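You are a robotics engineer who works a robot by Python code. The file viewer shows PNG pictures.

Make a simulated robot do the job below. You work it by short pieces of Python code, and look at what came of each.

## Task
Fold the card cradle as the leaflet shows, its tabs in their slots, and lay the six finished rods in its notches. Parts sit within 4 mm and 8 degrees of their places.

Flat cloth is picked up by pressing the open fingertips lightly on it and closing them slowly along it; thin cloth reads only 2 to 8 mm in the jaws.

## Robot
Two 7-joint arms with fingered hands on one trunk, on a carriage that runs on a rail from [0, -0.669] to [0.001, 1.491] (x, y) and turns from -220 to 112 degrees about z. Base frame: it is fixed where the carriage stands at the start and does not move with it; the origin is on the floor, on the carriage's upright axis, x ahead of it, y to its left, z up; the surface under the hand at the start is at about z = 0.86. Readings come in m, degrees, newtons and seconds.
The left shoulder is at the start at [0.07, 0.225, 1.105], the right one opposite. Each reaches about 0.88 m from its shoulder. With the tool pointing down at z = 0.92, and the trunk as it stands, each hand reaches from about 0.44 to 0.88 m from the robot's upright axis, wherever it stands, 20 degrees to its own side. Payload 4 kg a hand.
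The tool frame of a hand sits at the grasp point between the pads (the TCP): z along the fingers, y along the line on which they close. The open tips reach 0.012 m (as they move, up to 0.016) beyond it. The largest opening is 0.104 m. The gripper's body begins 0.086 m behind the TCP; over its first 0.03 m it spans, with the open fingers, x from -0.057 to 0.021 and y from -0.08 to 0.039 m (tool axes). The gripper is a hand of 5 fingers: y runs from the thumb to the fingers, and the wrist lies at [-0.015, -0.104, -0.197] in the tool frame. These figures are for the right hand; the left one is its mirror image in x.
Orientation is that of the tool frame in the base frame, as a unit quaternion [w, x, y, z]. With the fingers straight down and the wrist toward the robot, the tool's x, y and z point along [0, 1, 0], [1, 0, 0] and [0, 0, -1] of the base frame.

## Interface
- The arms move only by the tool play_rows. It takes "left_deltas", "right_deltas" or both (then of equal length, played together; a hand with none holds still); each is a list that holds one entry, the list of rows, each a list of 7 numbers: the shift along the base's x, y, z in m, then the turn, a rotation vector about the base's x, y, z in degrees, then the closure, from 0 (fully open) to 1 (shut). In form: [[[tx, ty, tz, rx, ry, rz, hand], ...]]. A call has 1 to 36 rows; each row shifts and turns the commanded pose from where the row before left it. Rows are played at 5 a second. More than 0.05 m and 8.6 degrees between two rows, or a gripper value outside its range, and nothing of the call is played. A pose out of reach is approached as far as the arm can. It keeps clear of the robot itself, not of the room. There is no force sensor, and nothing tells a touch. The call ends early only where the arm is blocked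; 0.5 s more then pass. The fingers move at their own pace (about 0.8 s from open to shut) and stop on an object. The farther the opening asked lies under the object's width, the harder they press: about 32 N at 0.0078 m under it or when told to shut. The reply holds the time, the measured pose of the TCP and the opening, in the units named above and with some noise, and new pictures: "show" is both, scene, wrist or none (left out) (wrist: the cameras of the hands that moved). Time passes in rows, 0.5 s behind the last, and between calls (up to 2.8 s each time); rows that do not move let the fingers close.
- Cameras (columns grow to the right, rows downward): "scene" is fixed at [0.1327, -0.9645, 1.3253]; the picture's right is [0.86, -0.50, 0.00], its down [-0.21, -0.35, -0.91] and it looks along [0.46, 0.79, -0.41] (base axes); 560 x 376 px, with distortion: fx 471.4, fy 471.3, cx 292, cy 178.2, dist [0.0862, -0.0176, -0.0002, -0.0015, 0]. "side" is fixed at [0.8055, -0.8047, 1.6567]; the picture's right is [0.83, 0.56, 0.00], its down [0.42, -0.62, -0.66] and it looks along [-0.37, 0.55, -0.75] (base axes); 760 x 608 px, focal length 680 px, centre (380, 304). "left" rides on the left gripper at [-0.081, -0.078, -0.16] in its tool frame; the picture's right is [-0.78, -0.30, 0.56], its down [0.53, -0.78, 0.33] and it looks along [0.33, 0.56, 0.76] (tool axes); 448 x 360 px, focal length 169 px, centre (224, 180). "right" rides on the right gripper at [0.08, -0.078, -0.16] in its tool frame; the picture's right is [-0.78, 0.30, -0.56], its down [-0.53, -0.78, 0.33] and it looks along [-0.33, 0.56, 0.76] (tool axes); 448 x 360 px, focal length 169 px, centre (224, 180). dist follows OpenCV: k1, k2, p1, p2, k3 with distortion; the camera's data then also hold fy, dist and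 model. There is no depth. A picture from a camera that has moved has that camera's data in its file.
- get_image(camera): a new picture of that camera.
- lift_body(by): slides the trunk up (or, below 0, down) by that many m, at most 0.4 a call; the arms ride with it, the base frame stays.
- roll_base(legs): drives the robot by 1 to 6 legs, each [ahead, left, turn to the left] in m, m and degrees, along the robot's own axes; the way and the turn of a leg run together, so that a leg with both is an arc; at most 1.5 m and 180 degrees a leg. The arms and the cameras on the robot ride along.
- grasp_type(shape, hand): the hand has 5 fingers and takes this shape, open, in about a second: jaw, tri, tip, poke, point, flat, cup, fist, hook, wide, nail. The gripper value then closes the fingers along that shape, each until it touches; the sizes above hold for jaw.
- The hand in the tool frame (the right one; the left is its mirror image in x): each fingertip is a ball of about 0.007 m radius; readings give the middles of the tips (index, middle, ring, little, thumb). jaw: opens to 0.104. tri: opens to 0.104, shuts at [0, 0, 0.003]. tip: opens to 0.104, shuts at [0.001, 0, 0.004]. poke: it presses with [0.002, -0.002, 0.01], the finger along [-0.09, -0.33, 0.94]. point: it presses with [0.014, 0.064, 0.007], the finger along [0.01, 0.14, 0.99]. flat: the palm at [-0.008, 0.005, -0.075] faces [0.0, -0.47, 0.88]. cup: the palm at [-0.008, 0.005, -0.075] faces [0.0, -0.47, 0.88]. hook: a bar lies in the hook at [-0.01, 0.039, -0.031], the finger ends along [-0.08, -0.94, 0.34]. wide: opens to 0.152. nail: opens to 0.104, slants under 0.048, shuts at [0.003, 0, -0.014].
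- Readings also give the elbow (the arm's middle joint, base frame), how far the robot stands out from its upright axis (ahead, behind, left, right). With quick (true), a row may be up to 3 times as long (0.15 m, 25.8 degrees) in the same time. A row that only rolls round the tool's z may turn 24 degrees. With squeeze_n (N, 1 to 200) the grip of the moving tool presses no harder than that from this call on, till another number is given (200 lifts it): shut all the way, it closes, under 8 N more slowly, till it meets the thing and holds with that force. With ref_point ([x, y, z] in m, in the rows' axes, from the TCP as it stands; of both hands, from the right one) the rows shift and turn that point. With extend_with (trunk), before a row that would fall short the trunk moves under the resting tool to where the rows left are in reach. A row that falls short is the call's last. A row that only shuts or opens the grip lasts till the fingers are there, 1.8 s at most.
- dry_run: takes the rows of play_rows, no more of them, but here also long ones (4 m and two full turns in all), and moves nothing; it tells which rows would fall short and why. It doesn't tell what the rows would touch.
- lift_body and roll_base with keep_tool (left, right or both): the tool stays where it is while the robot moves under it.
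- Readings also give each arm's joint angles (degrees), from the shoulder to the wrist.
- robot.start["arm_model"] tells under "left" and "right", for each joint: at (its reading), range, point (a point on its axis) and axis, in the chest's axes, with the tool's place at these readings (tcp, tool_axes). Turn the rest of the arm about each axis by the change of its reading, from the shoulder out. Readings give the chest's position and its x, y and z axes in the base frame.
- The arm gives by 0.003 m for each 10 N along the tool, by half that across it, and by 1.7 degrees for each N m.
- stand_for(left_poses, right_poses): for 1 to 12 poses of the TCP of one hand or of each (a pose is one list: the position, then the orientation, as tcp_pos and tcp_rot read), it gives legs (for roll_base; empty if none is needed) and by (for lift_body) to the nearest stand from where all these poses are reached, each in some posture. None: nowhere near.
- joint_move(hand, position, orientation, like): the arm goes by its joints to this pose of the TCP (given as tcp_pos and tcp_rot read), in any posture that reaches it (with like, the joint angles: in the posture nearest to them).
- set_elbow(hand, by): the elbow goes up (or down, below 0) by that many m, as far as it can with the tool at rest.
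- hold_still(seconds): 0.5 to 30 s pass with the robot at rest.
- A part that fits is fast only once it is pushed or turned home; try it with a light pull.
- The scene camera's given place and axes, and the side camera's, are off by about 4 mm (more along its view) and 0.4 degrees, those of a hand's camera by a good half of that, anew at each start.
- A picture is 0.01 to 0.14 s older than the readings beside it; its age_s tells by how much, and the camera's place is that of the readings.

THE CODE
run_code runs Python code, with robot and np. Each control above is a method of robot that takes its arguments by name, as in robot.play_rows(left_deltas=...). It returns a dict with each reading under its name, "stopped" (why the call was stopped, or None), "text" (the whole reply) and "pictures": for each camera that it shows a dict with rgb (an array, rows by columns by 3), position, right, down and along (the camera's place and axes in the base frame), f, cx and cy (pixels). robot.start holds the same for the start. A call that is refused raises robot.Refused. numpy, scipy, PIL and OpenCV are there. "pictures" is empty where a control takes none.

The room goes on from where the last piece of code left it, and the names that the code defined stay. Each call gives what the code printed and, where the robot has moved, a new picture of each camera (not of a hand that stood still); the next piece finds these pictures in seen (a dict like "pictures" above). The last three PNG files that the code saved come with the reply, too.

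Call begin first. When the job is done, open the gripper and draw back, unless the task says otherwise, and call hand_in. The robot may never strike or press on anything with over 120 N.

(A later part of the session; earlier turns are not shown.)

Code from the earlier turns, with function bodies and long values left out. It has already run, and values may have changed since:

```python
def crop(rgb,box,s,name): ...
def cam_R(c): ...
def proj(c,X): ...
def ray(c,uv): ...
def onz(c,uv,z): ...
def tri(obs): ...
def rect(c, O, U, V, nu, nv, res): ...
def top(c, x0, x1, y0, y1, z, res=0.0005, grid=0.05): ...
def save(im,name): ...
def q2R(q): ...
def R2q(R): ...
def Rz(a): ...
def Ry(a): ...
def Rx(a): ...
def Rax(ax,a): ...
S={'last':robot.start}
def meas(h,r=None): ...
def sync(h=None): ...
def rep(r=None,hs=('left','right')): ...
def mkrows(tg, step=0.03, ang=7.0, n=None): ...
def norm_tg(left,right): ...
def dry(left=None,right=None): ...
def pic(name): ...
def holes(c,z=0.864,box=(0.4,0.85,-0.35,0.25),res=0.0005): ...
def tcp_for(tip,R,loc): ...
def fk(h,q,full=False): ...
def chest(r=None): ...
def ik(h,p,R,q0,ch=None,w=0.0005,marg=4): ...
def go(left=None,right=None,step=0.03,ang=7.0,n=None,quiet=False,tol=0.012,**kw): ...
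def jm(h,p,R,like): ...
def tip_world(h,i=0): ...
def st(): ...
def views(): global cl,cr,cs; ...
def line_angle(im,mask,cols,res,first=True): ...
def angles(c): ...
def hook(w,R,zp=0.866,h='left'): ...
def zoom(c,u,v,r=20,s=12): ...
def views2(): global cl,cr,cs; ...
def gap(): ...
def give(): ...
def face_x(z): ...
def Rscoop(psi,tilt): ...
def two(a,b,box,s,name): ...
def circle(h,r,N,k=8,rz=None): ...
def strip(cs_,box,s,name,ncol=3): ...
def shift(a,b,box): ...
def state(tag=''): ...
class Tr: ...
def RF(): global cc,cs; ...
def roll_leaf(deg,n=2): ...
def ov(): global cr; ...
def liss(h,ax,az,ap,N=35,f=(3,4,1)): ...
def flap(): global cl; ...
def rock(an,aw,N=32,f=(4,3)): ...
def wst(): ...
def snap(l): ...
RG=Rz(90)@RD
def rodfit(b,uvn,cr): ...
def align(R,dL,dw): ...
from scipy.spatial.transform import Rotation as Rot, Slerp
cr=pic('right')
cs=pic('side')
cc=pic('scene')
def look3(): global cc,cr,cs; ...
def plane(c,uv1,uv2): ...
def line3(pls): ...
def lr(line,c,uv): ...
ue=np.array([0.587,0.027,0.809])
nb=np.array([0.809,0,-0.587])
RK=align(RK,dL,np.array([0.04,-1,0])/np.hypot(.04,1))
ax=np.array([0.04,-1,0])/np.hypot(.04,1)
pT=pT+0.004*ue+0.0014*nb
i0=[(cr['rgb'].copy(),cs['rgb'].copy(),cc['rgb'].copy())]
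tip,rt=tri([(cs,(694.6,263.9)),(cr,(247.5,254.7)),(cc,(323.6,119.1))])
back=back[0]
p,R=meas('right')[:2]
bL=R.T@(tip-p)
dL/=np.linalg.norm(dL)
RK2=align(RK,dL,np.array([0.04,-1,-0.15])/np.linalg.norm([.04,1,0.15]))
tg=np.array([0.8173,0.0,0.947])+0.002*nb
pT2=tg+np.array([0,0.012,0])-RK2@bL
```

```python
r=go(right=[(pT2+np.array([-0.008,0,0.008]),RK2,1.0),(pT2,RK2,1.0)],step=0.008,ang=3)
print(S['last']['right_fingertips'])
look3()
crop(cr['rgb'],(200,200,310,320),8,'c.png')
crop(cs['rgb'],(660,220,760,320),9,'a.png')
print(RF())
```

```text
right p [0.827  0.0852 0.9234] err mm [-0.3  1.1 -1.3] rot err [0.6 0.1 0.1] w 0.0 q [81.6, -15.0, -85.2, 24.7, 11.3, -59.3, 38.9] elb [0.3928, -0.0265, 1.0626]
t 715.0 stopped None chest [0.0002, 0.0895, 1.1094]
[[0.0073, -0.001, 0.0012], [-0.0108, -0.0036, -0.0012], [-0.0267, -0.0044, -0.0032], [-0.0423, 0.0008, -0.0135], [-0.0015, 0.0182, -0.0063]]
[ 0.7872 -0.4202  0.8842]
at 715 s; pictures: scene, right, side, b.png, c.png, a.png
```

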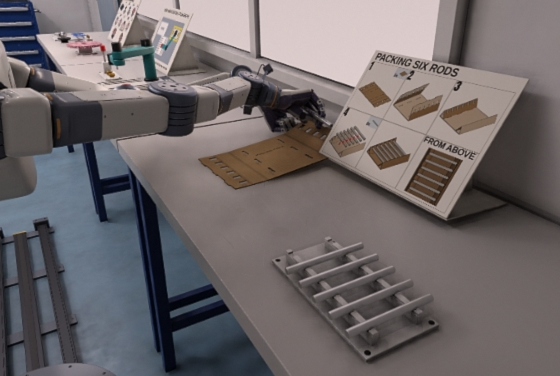

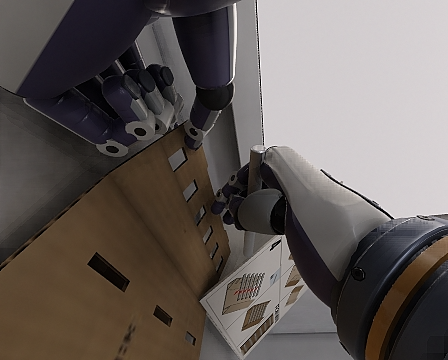

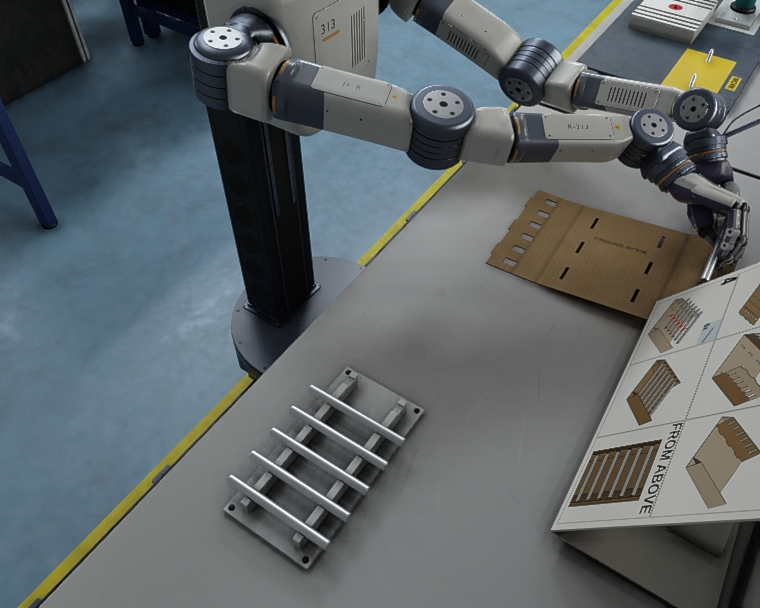

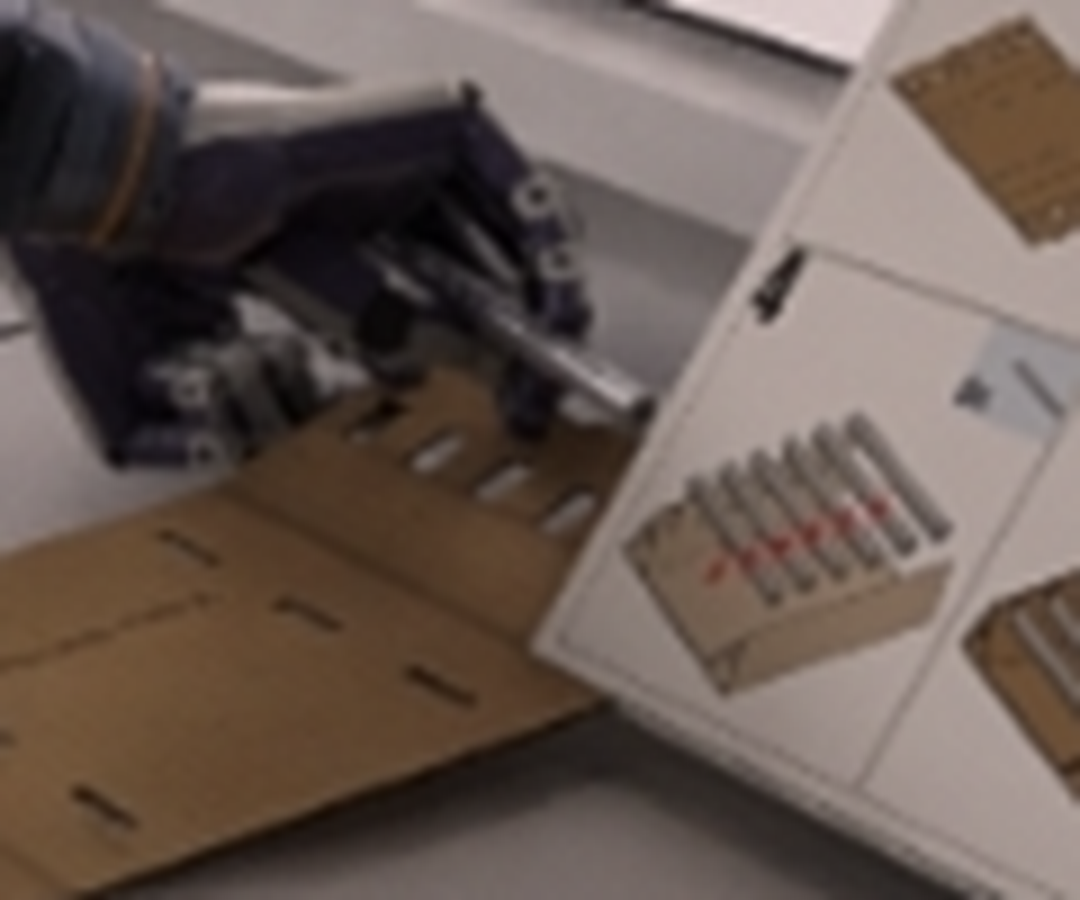

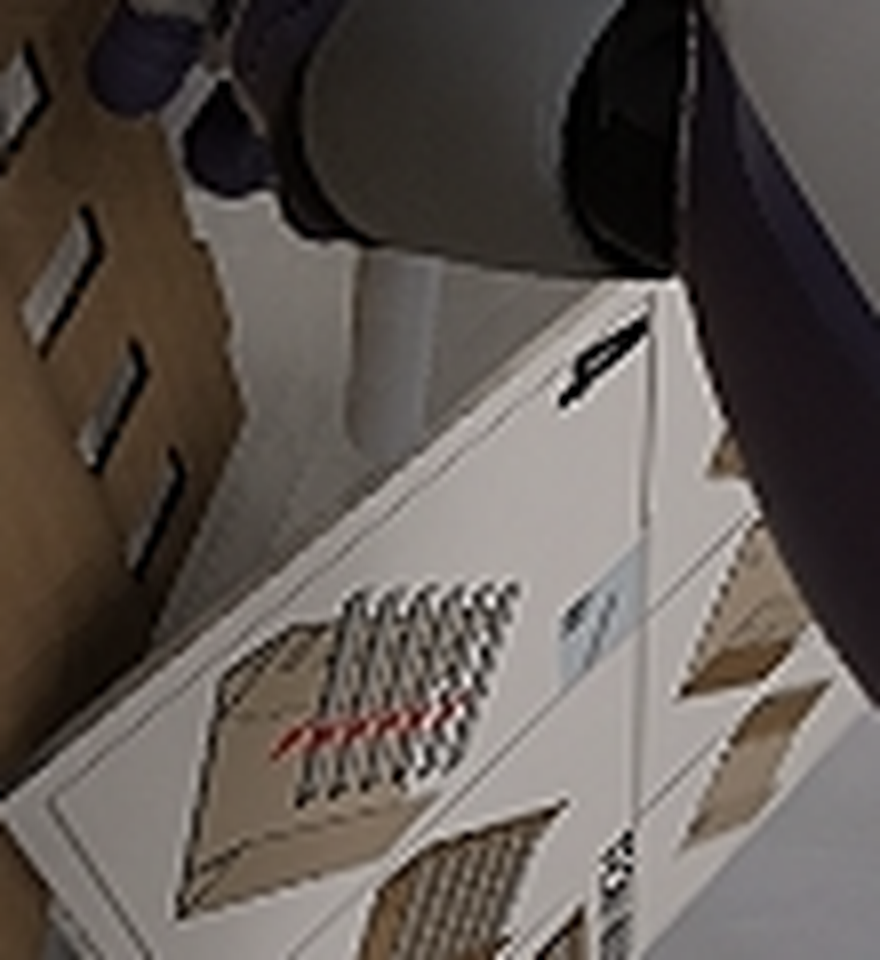

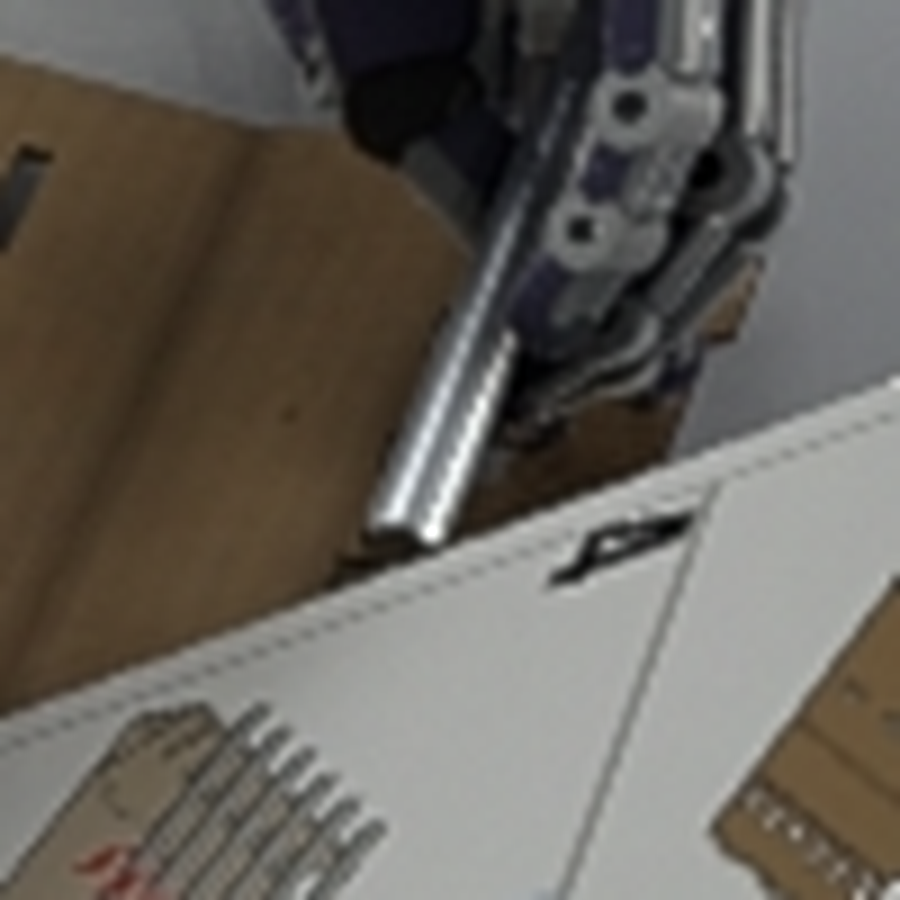

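```python
tip,rt=tri([(cs,(704.7,280.6)),(cr,(247.9,255)),(cc,(331.1,125.6))]);print(np.round(tip,4),np.round(rt,2),'behind',nb@(tip-np.array([0.8173,0,0.947])))
off=(0.002-nb@(tip-np.array([0.8173,0,0.947])))*nb
ims=[(cr,cs,cc)]
for d in (0.011,0.014,0.017,0.020):
    r=go(right=[(pT2+off+d*ax,RK2,1.0)],step=0.004,quiet=True); print(d,'RF',RF(),give())
    cr=pic('right'); ims.append((cr,cs,cc))
strip([i[0] for i in ims],(215,135,295,290),3,'c.png',5)
strip([i[1] for i in ims],(660,230,750,320),4,'a.png',3)
strip([i[2] for i in ims],(295,95,355,165),6,'b.png',3)
```

```text
[0.8171 0.0102 0.9458] [[-1.7  1. ]
 [-0.4 -1.2]
 [-0.1 -0.8]] behind 0.0005926460245538134
0.011 RF [ 0.7842 -0.4205  0.891 ] (np.float64(-2.8), array([-0.5, -1.4, -0.8]), array([-0.4,  1.4, -0.9]))
0.014 RF [ 0.783  -0.4203  0.8929] (np.float64(-3.7), array([-0.5, -1.6, -0.9]), array([-1. ,  2.1, -0.6]))
0.017 RF [ 0.782  -0.421   0.8935] (np.float64(-0.9), array([-0.5, -1.2, -1.9]), array([-0.3, -0.3, -0.4]))
0.02 RF [ 0.7816 -0.4204  0.8937] (np.float64(-1.4), array([-0.4, -0.9, -1.9]), array([-1.5,  0.5,  2. ]))
at 719 s; pictures: scene, right, side, c.png, a.png, b.png
```

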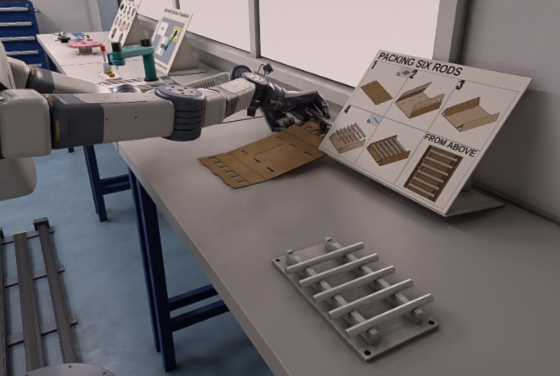

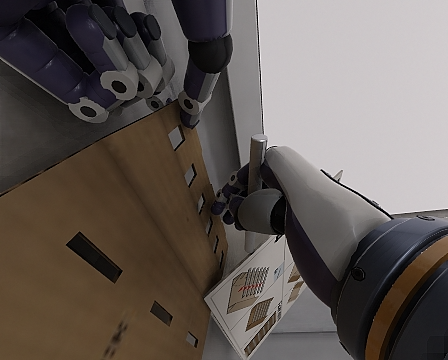

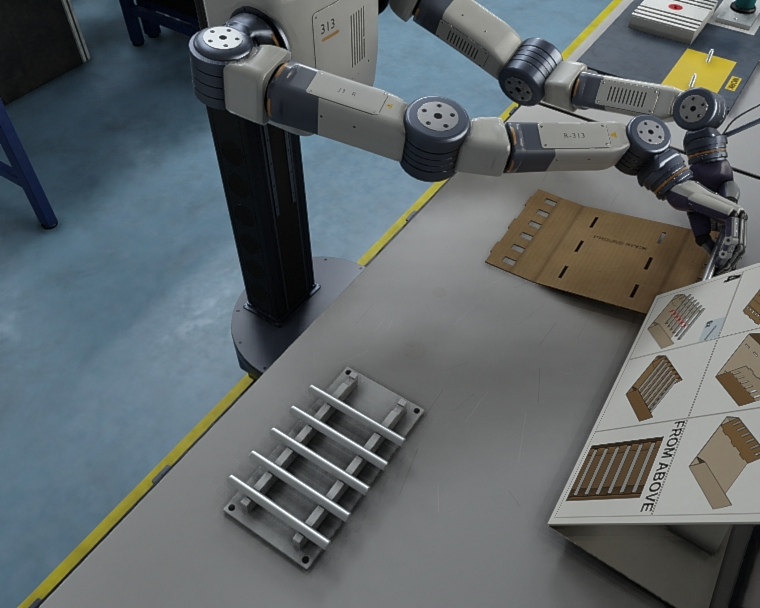

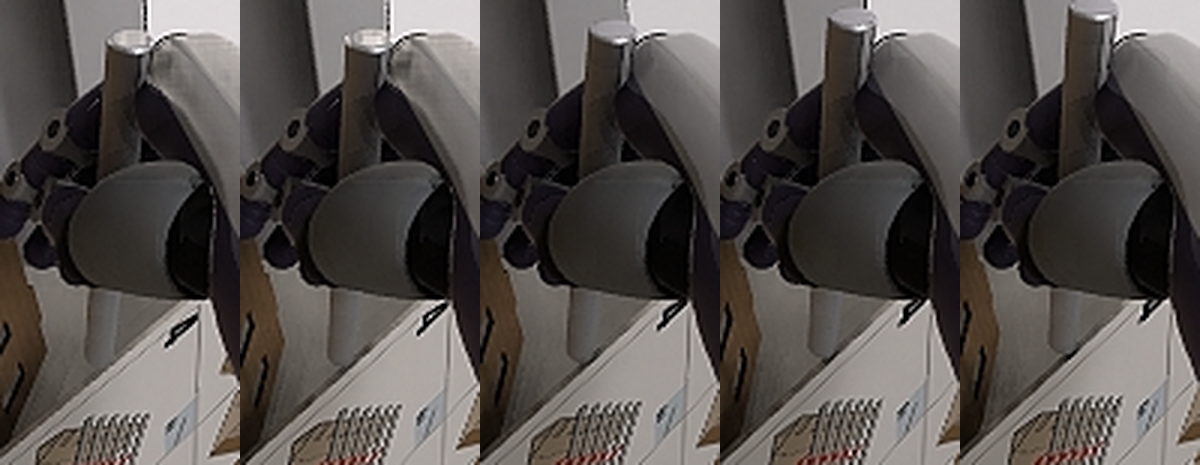

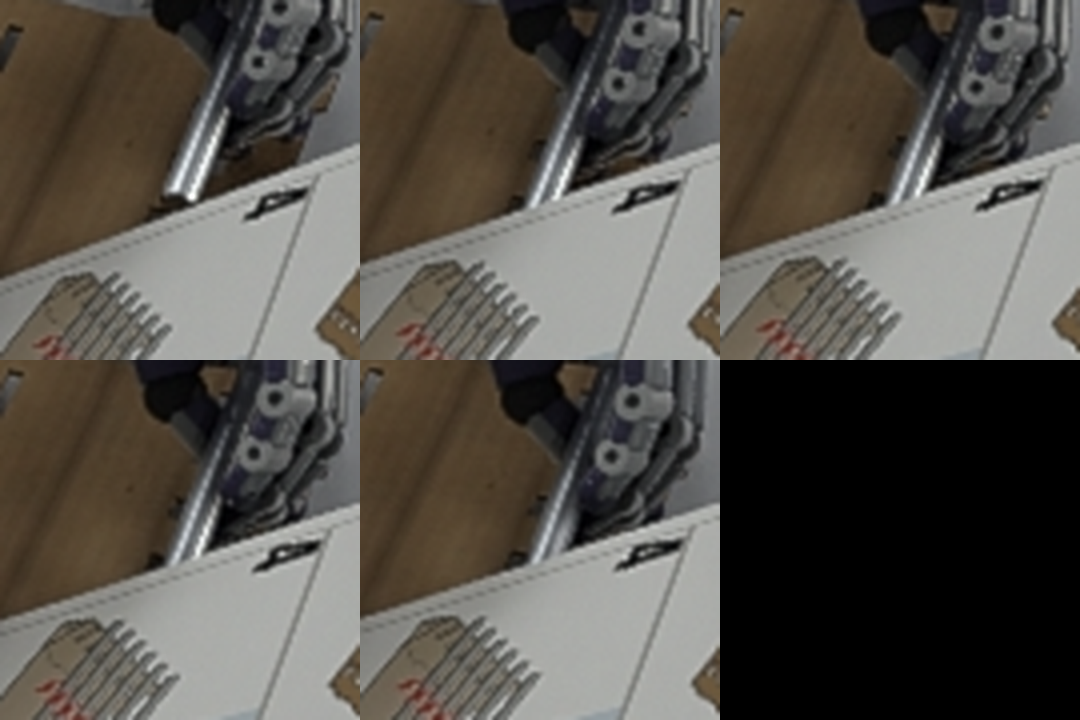

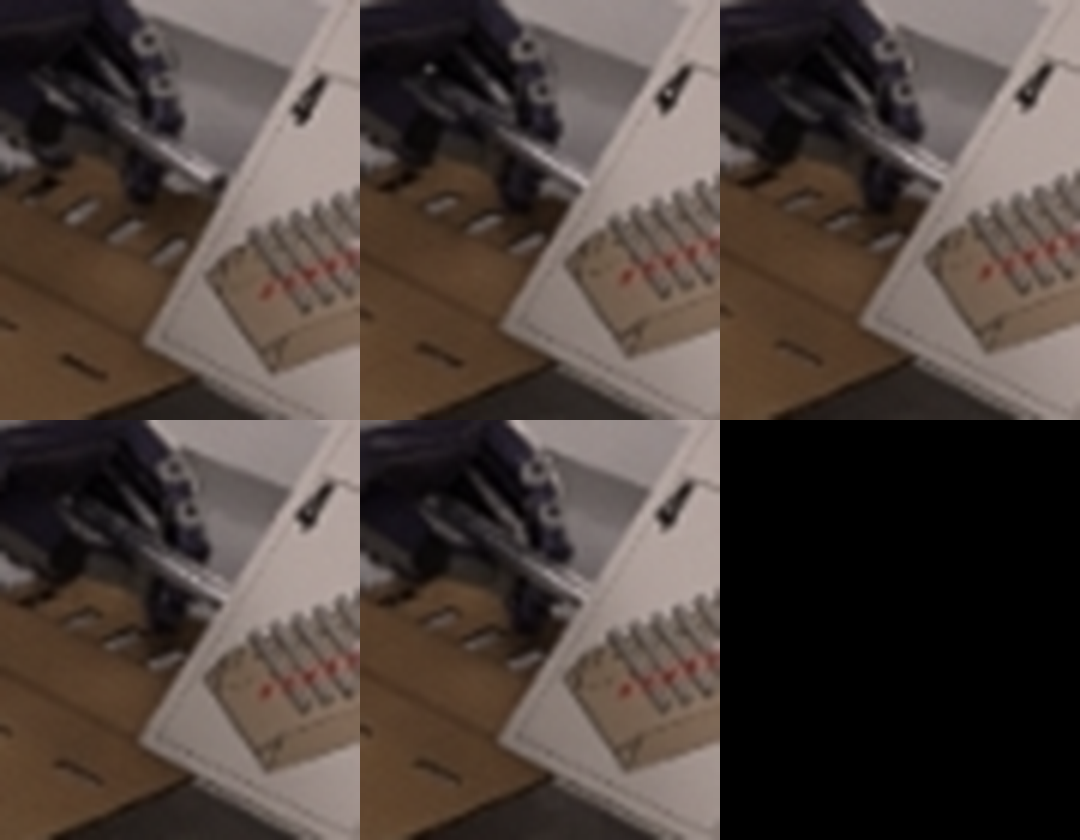

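```python
r=go(right=[(pT2+off+0.004*ax,RK2,1.0)],step=0.016,quiet=True); print('t',r['time_s'],'RF',RF(),give())
print('RF',RF())
r=go(right=[(pT2+np.array([-0.03,0,0.035]),RK2,1.0),(np.array([0.72,0.04,0.99]),RK2,1.0)],step=0.015)
print('RF',RF())
print(S['last']['right_fingertips'])
look3()
crop(cr['rgb'],(180,110,340,290),6,'c.png')
crop(cs['rgb'],(590,140,720,290),7,'a.png')
crop(cc['rgb'],(230,60,350,160),9,'b.png')
```

```text
t 720.0 RF [ 0.7829 -0.4197  0.8871] (np.float64(-0.8), array([ 0.4, -0.5, -0.2]), array([-0.2,  0.3, -0.8]))
RF [ 0.7829 -0.4197  0.8871]
right p [0.7193 0.041  0.9891] err mm [-0.7  1.  -0.9] rot err [0.5 0.2 0.2] w 0.0 q [84.8, 10.1, -84.7, 79.4, 14.5, -89.3, 42.2] elb [0.4047, -0.1751, 1.0816]
t 722.8 stopped None chest [0.0001, 0.09, 1.1116]
RF [ 0.7827 -0.4202  0.886 ]
[[0.0071, -0.001, 0.0004], [-0.0108, -0.0036, -0.0012], [-0.0279, -0.003, -0.0014], [-0.0414, 0.0035, -0.0128], [-0.0015, 0.0182, -0.0063]]
at 723 s; pictures: scene, right, side, c.png, a.png, b.png
```

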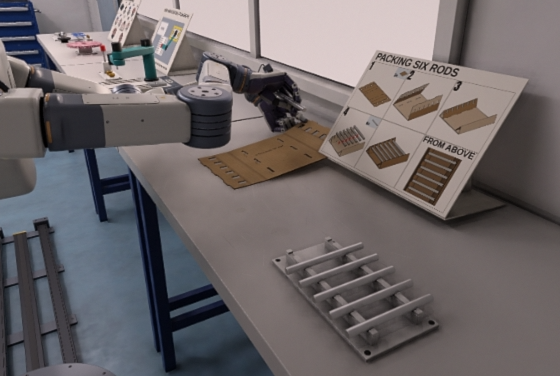

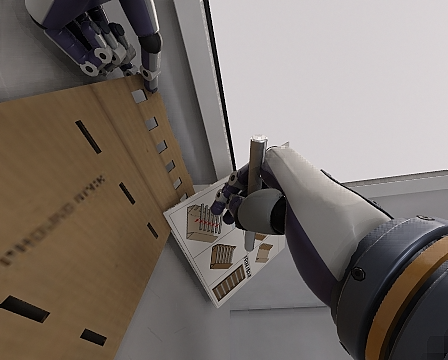

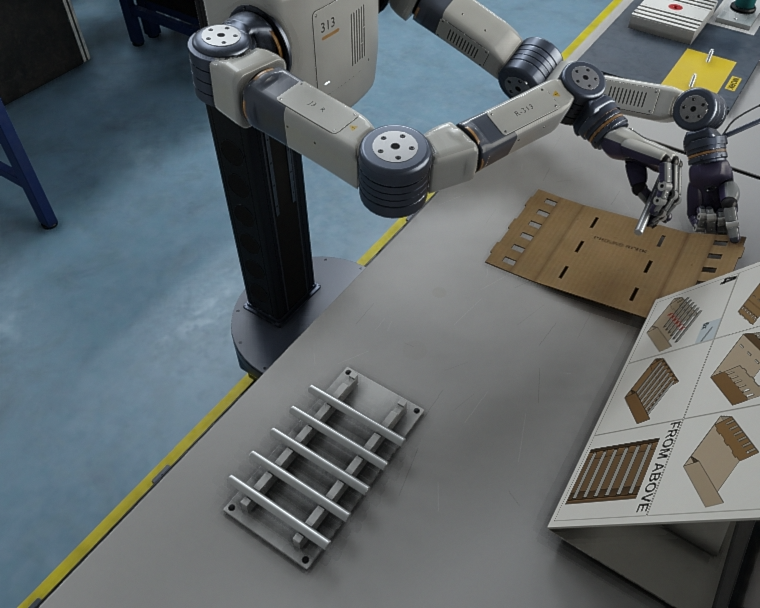

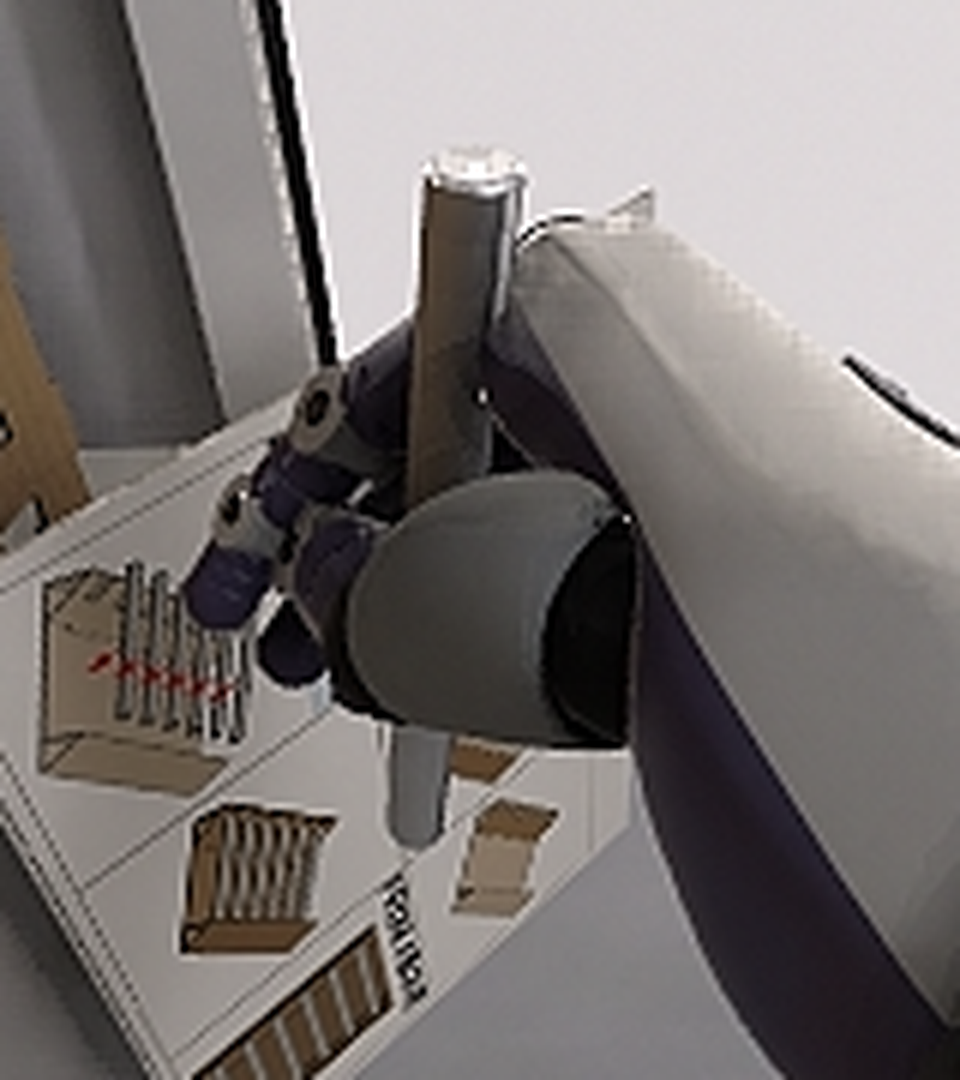

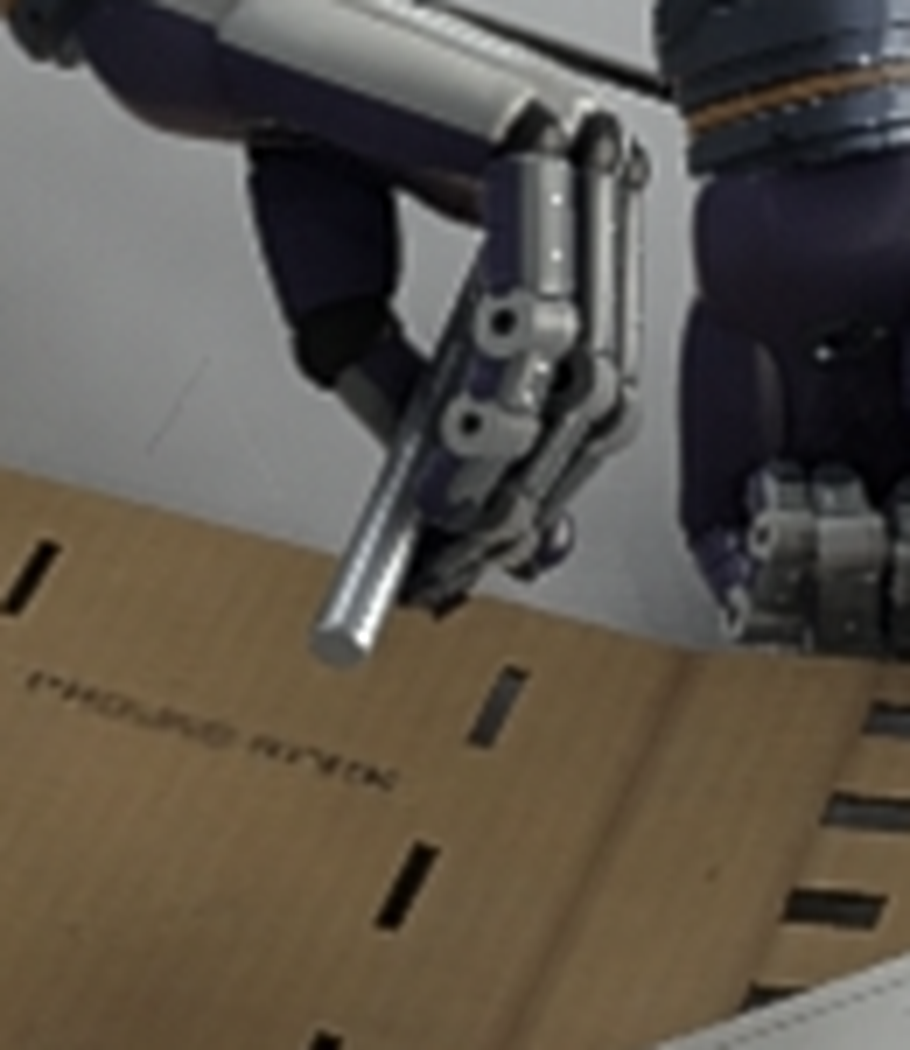

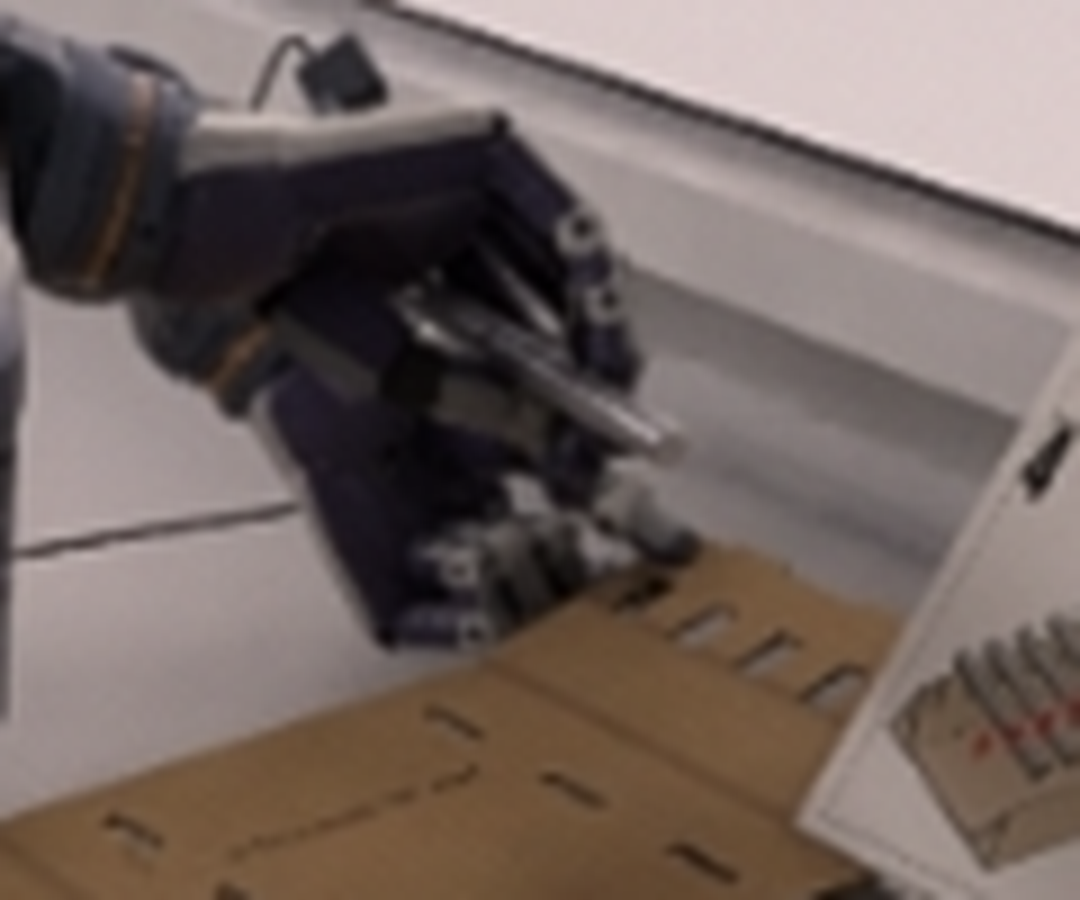

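```python
tip,rt=tri([(cs,(590+340/7,140+645/7)),(cr,(180+415/6,110+835/6)),(cc,(230+675/9,60+440/9))]);print(np.round(tip,4),np.round(rt,2))
back=rodfit(tip,(180+476/6,110+170/6),cr)[0]
p,R=meas('right')[:2]
bL=R.T@(tip-p); dL=R.T@(tip-back); dL/=np.linalg.norm(dL); print(np.round(bL,4),np.round(dL,3), np.round(R@dL,3))
RP=Ry(-18)@RG
print(np.round(RP@dL,3))
Rm=Slerp([0,1],Rot.from_matrix([RK2,RP]))(0.5).as_matrix(); print(np.round(Rm@dL,2))
path=[(np.array([0.60,-0.17,1.01]),Rm,1.0),(np.array([0.506,-0.378,0.95]),RP,1.0),(np.array([0.506,-0.380,0.905]),RP,1.0)]
d=dry(right=path)
if 'every row is in reach' in d['text']:
    r=go(right=path[:2],step=0.02,ang=5)
    r=go(right=path[2:],step=0.012,ang=5)
    cr=pic('right');cs=pic('side');cc=pic('scene')
    crop(cr['rgb'],(130,110,330,300),5,'c.png')
    crop(cs['rgb'],(300,300,460,460),6,'a.png')
    crop(cc['rgb'],(260,180,400,290),8,'b.png')
```

```text
[ 0.7134 -0.0253  1.0135] [[-0.8  1.2]
 [ 0.  -0.8]
 [-0.3 -0.6]]
[-0.0662 -0.0156  0.02  ] [-0.657 -0.287  0.697] [ 0.035 -0.989 -0.144]
[ 0.84  -0.287 -0.46 ]
[ 0.58 -0.78 -0.23]
every row is in reach
right fingertips at the last pose, as now bent (base frame): [[0.5, -0.381, 0.902], [0.517, -0.384, 0.909], [0.531, -0.383, 0.915], [0.542, -0.376, 0.93], [0.505, -0.362, 0.911]]
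right p [ 0.5074 -0.3783  0.9488] err mm [ 1.4 -0.3 -1.2] rot err [0.1 0.2 0.2] w 0.0 q [75.9, 80.5, -67.7, 82.1, 123.7, -81.7, -95.4] elb [0.1436, -0.4676, 1.1]
t 728.3 stopped None chest [-0.0008, 0.0895, 1.1085]
right p [ 0.5077 -0.3803  0.9051] err mm [ 1.7 -0.3  0.1] rot err [-0.   0.2  0.1] w 0.0 q [70.7, 80.8, -69.3, 82.1, 124.7, -76.4, -99.6] elb [0.1381, -0.4656, 1.0938]
t 729.5 stopped None chest [-0.0007, 0.0895, 1.1085]
at 730 s; pictures: scene, right, side, c.png, a.png, b.png
```

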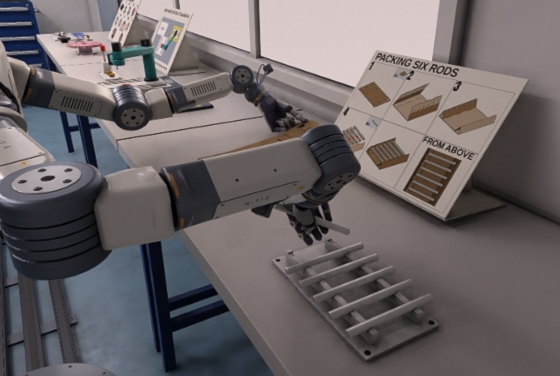

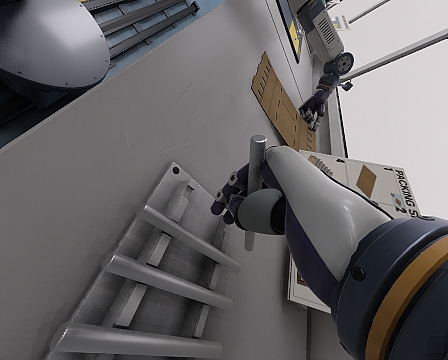

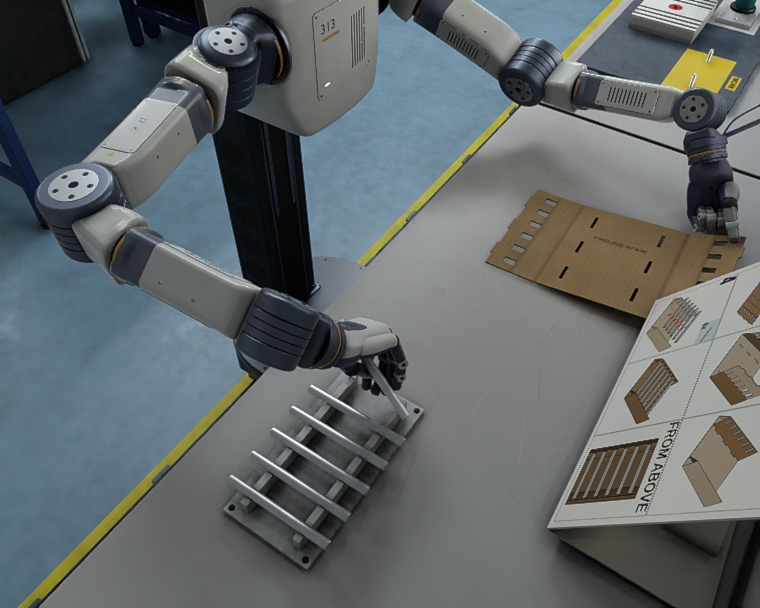

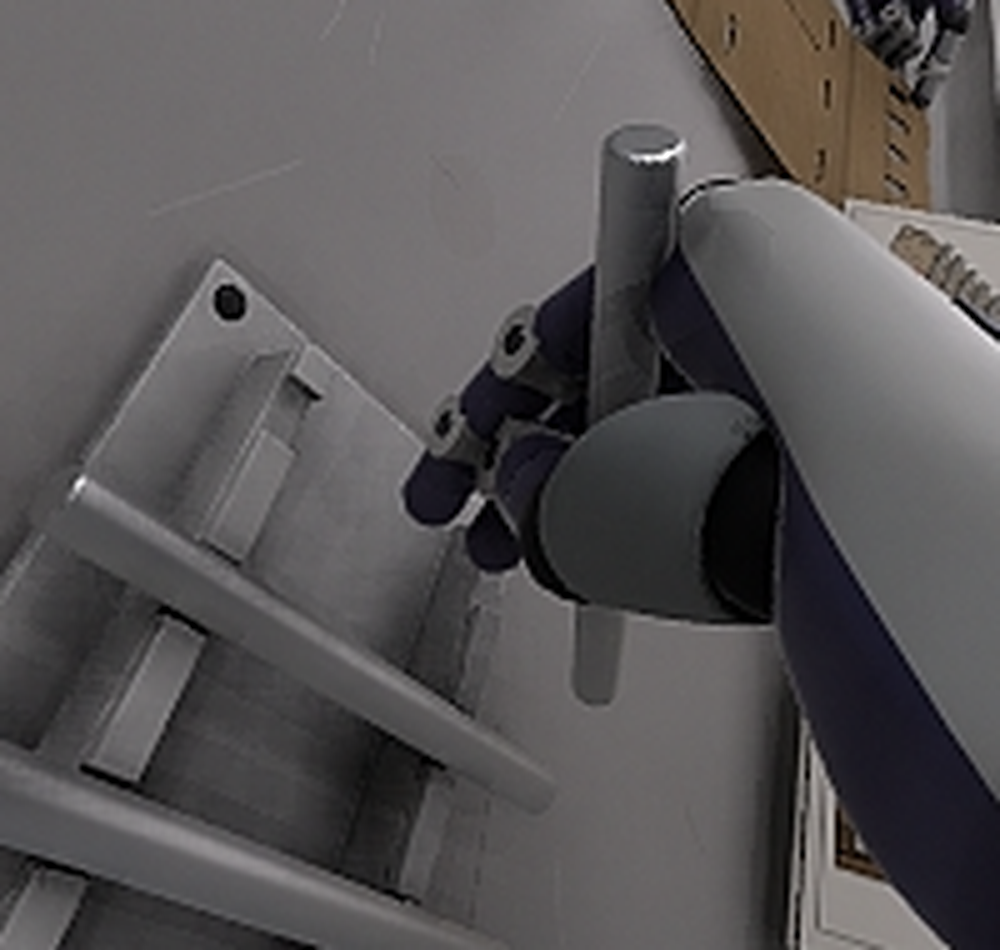

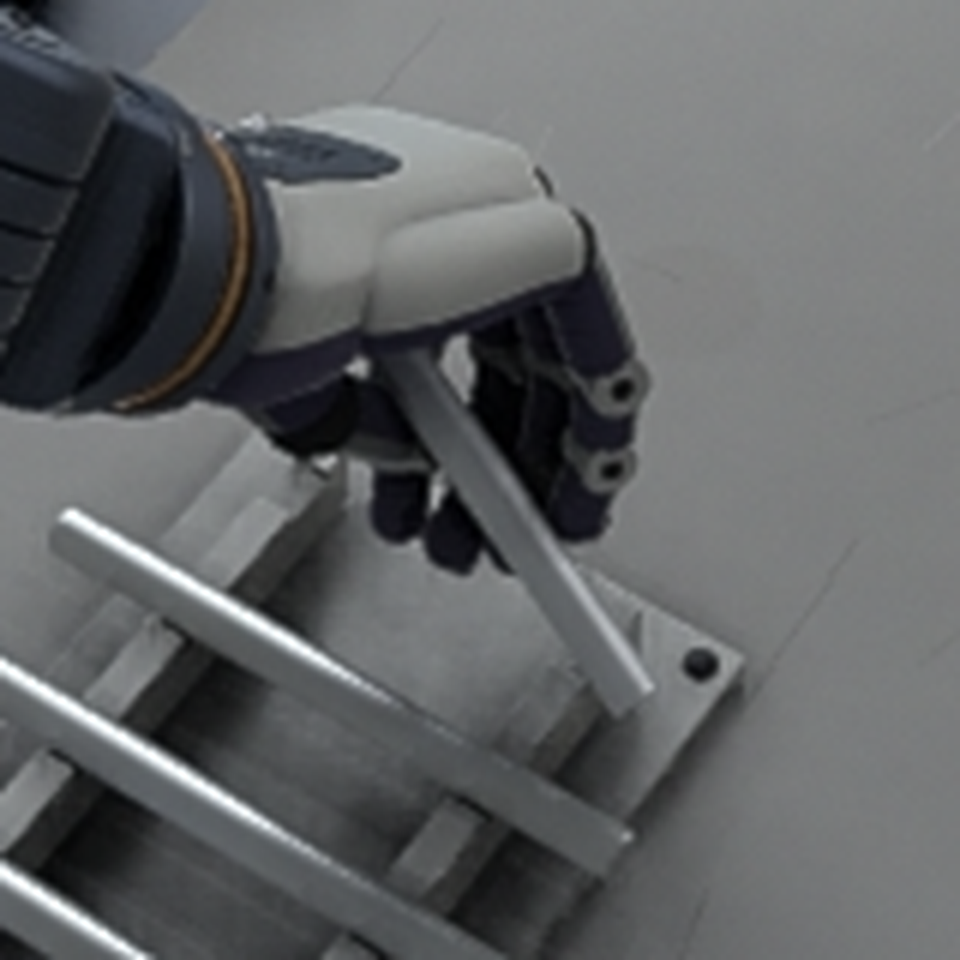

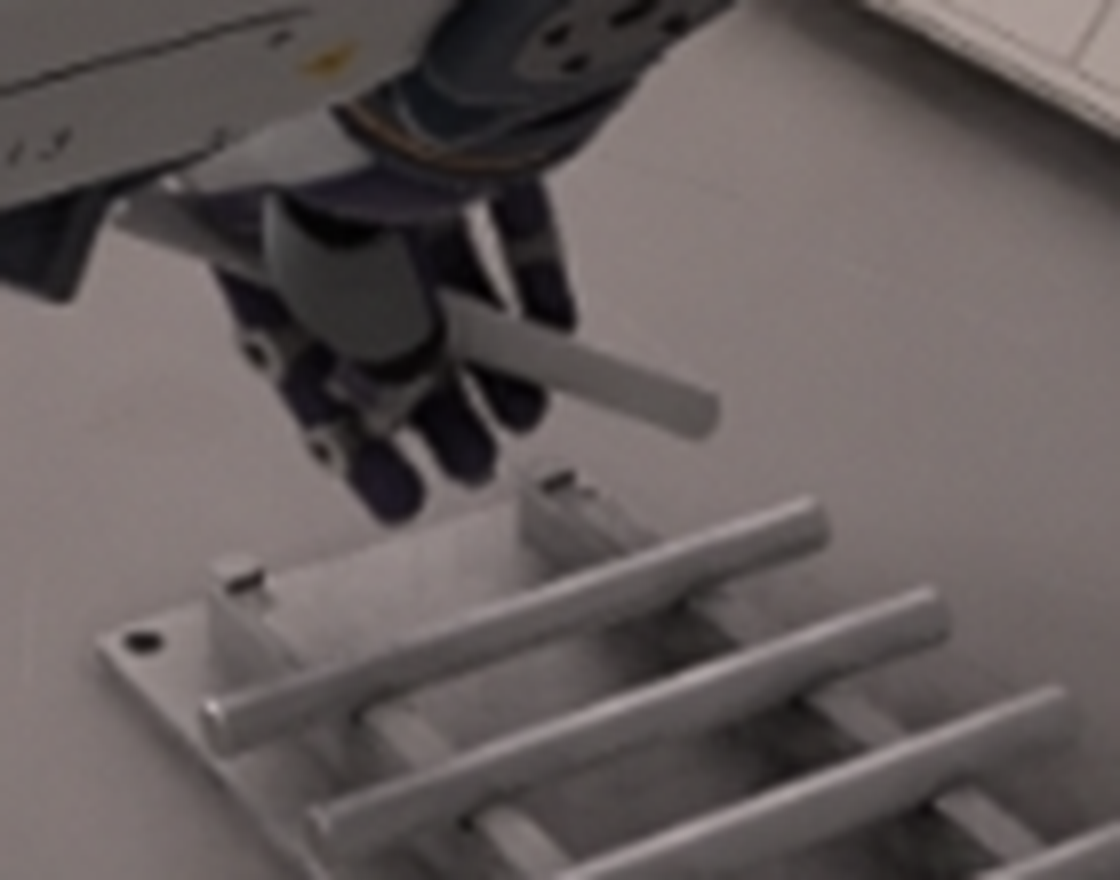

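```python
pR=np.array([0.507,-0.381,0.885])
r=go(right=[(pR,RP,1.0)],step=0.006)
def lookR():
    global cr,cs,cc
    cr=pic('right');cs=pic('side');cc=pic('scene')
    crop(cr['rgb'],(130,110,330,300),5,'c.png')
    crop(cs['rgb'],(300,300,460,460),6,'a.png')
    crop(cc['rgb'],(260,180,400,290),8,'b.png')
r=go(right=[(pR,RP,0.96)],n=1,squeeze_n=3)
print(S['last']['right_fingertips'])
lookR()
```

```text
right p [ 0.5096 -0.3804  0.8841] err mm [ 2.6  0.6 -0.9] rot err [-0.   0.2  0.1] w 0.0 q [68.5, 80.4, -69.9, 81.4, 125.1, -74.3, -101.7] elb [0.1426, -0.4668, 1.0866]
t 730.8 stopped None chest [-0.0008, 0.0895, 1.1085]
right p [ 0.5096 -0.3803  0.884 ] err mm [ 2.6  0.7 -1. ] rot err [-0.   0.2  0.1] w 0.0021 q [68.5, 80.4, -69.9, 81.4, 125.1, -74.2, -101.7] elb [0.1426, -0.4668, 1.0866]
t 732.1 stopped None chest [-0.0008, 0.0896, 1.1085]
[[0.007, 0.0003, 0.0012], [-0.0104, -0.0049, -0.0037], [-0.0267, 0.0103, 0.0002], [-0.0428, 0.0113, -0.0114], [-0.001, 0.0125, -0.0058]]
at 732 s; pictures: scene, right, side, c.png, a.png, b.png
```

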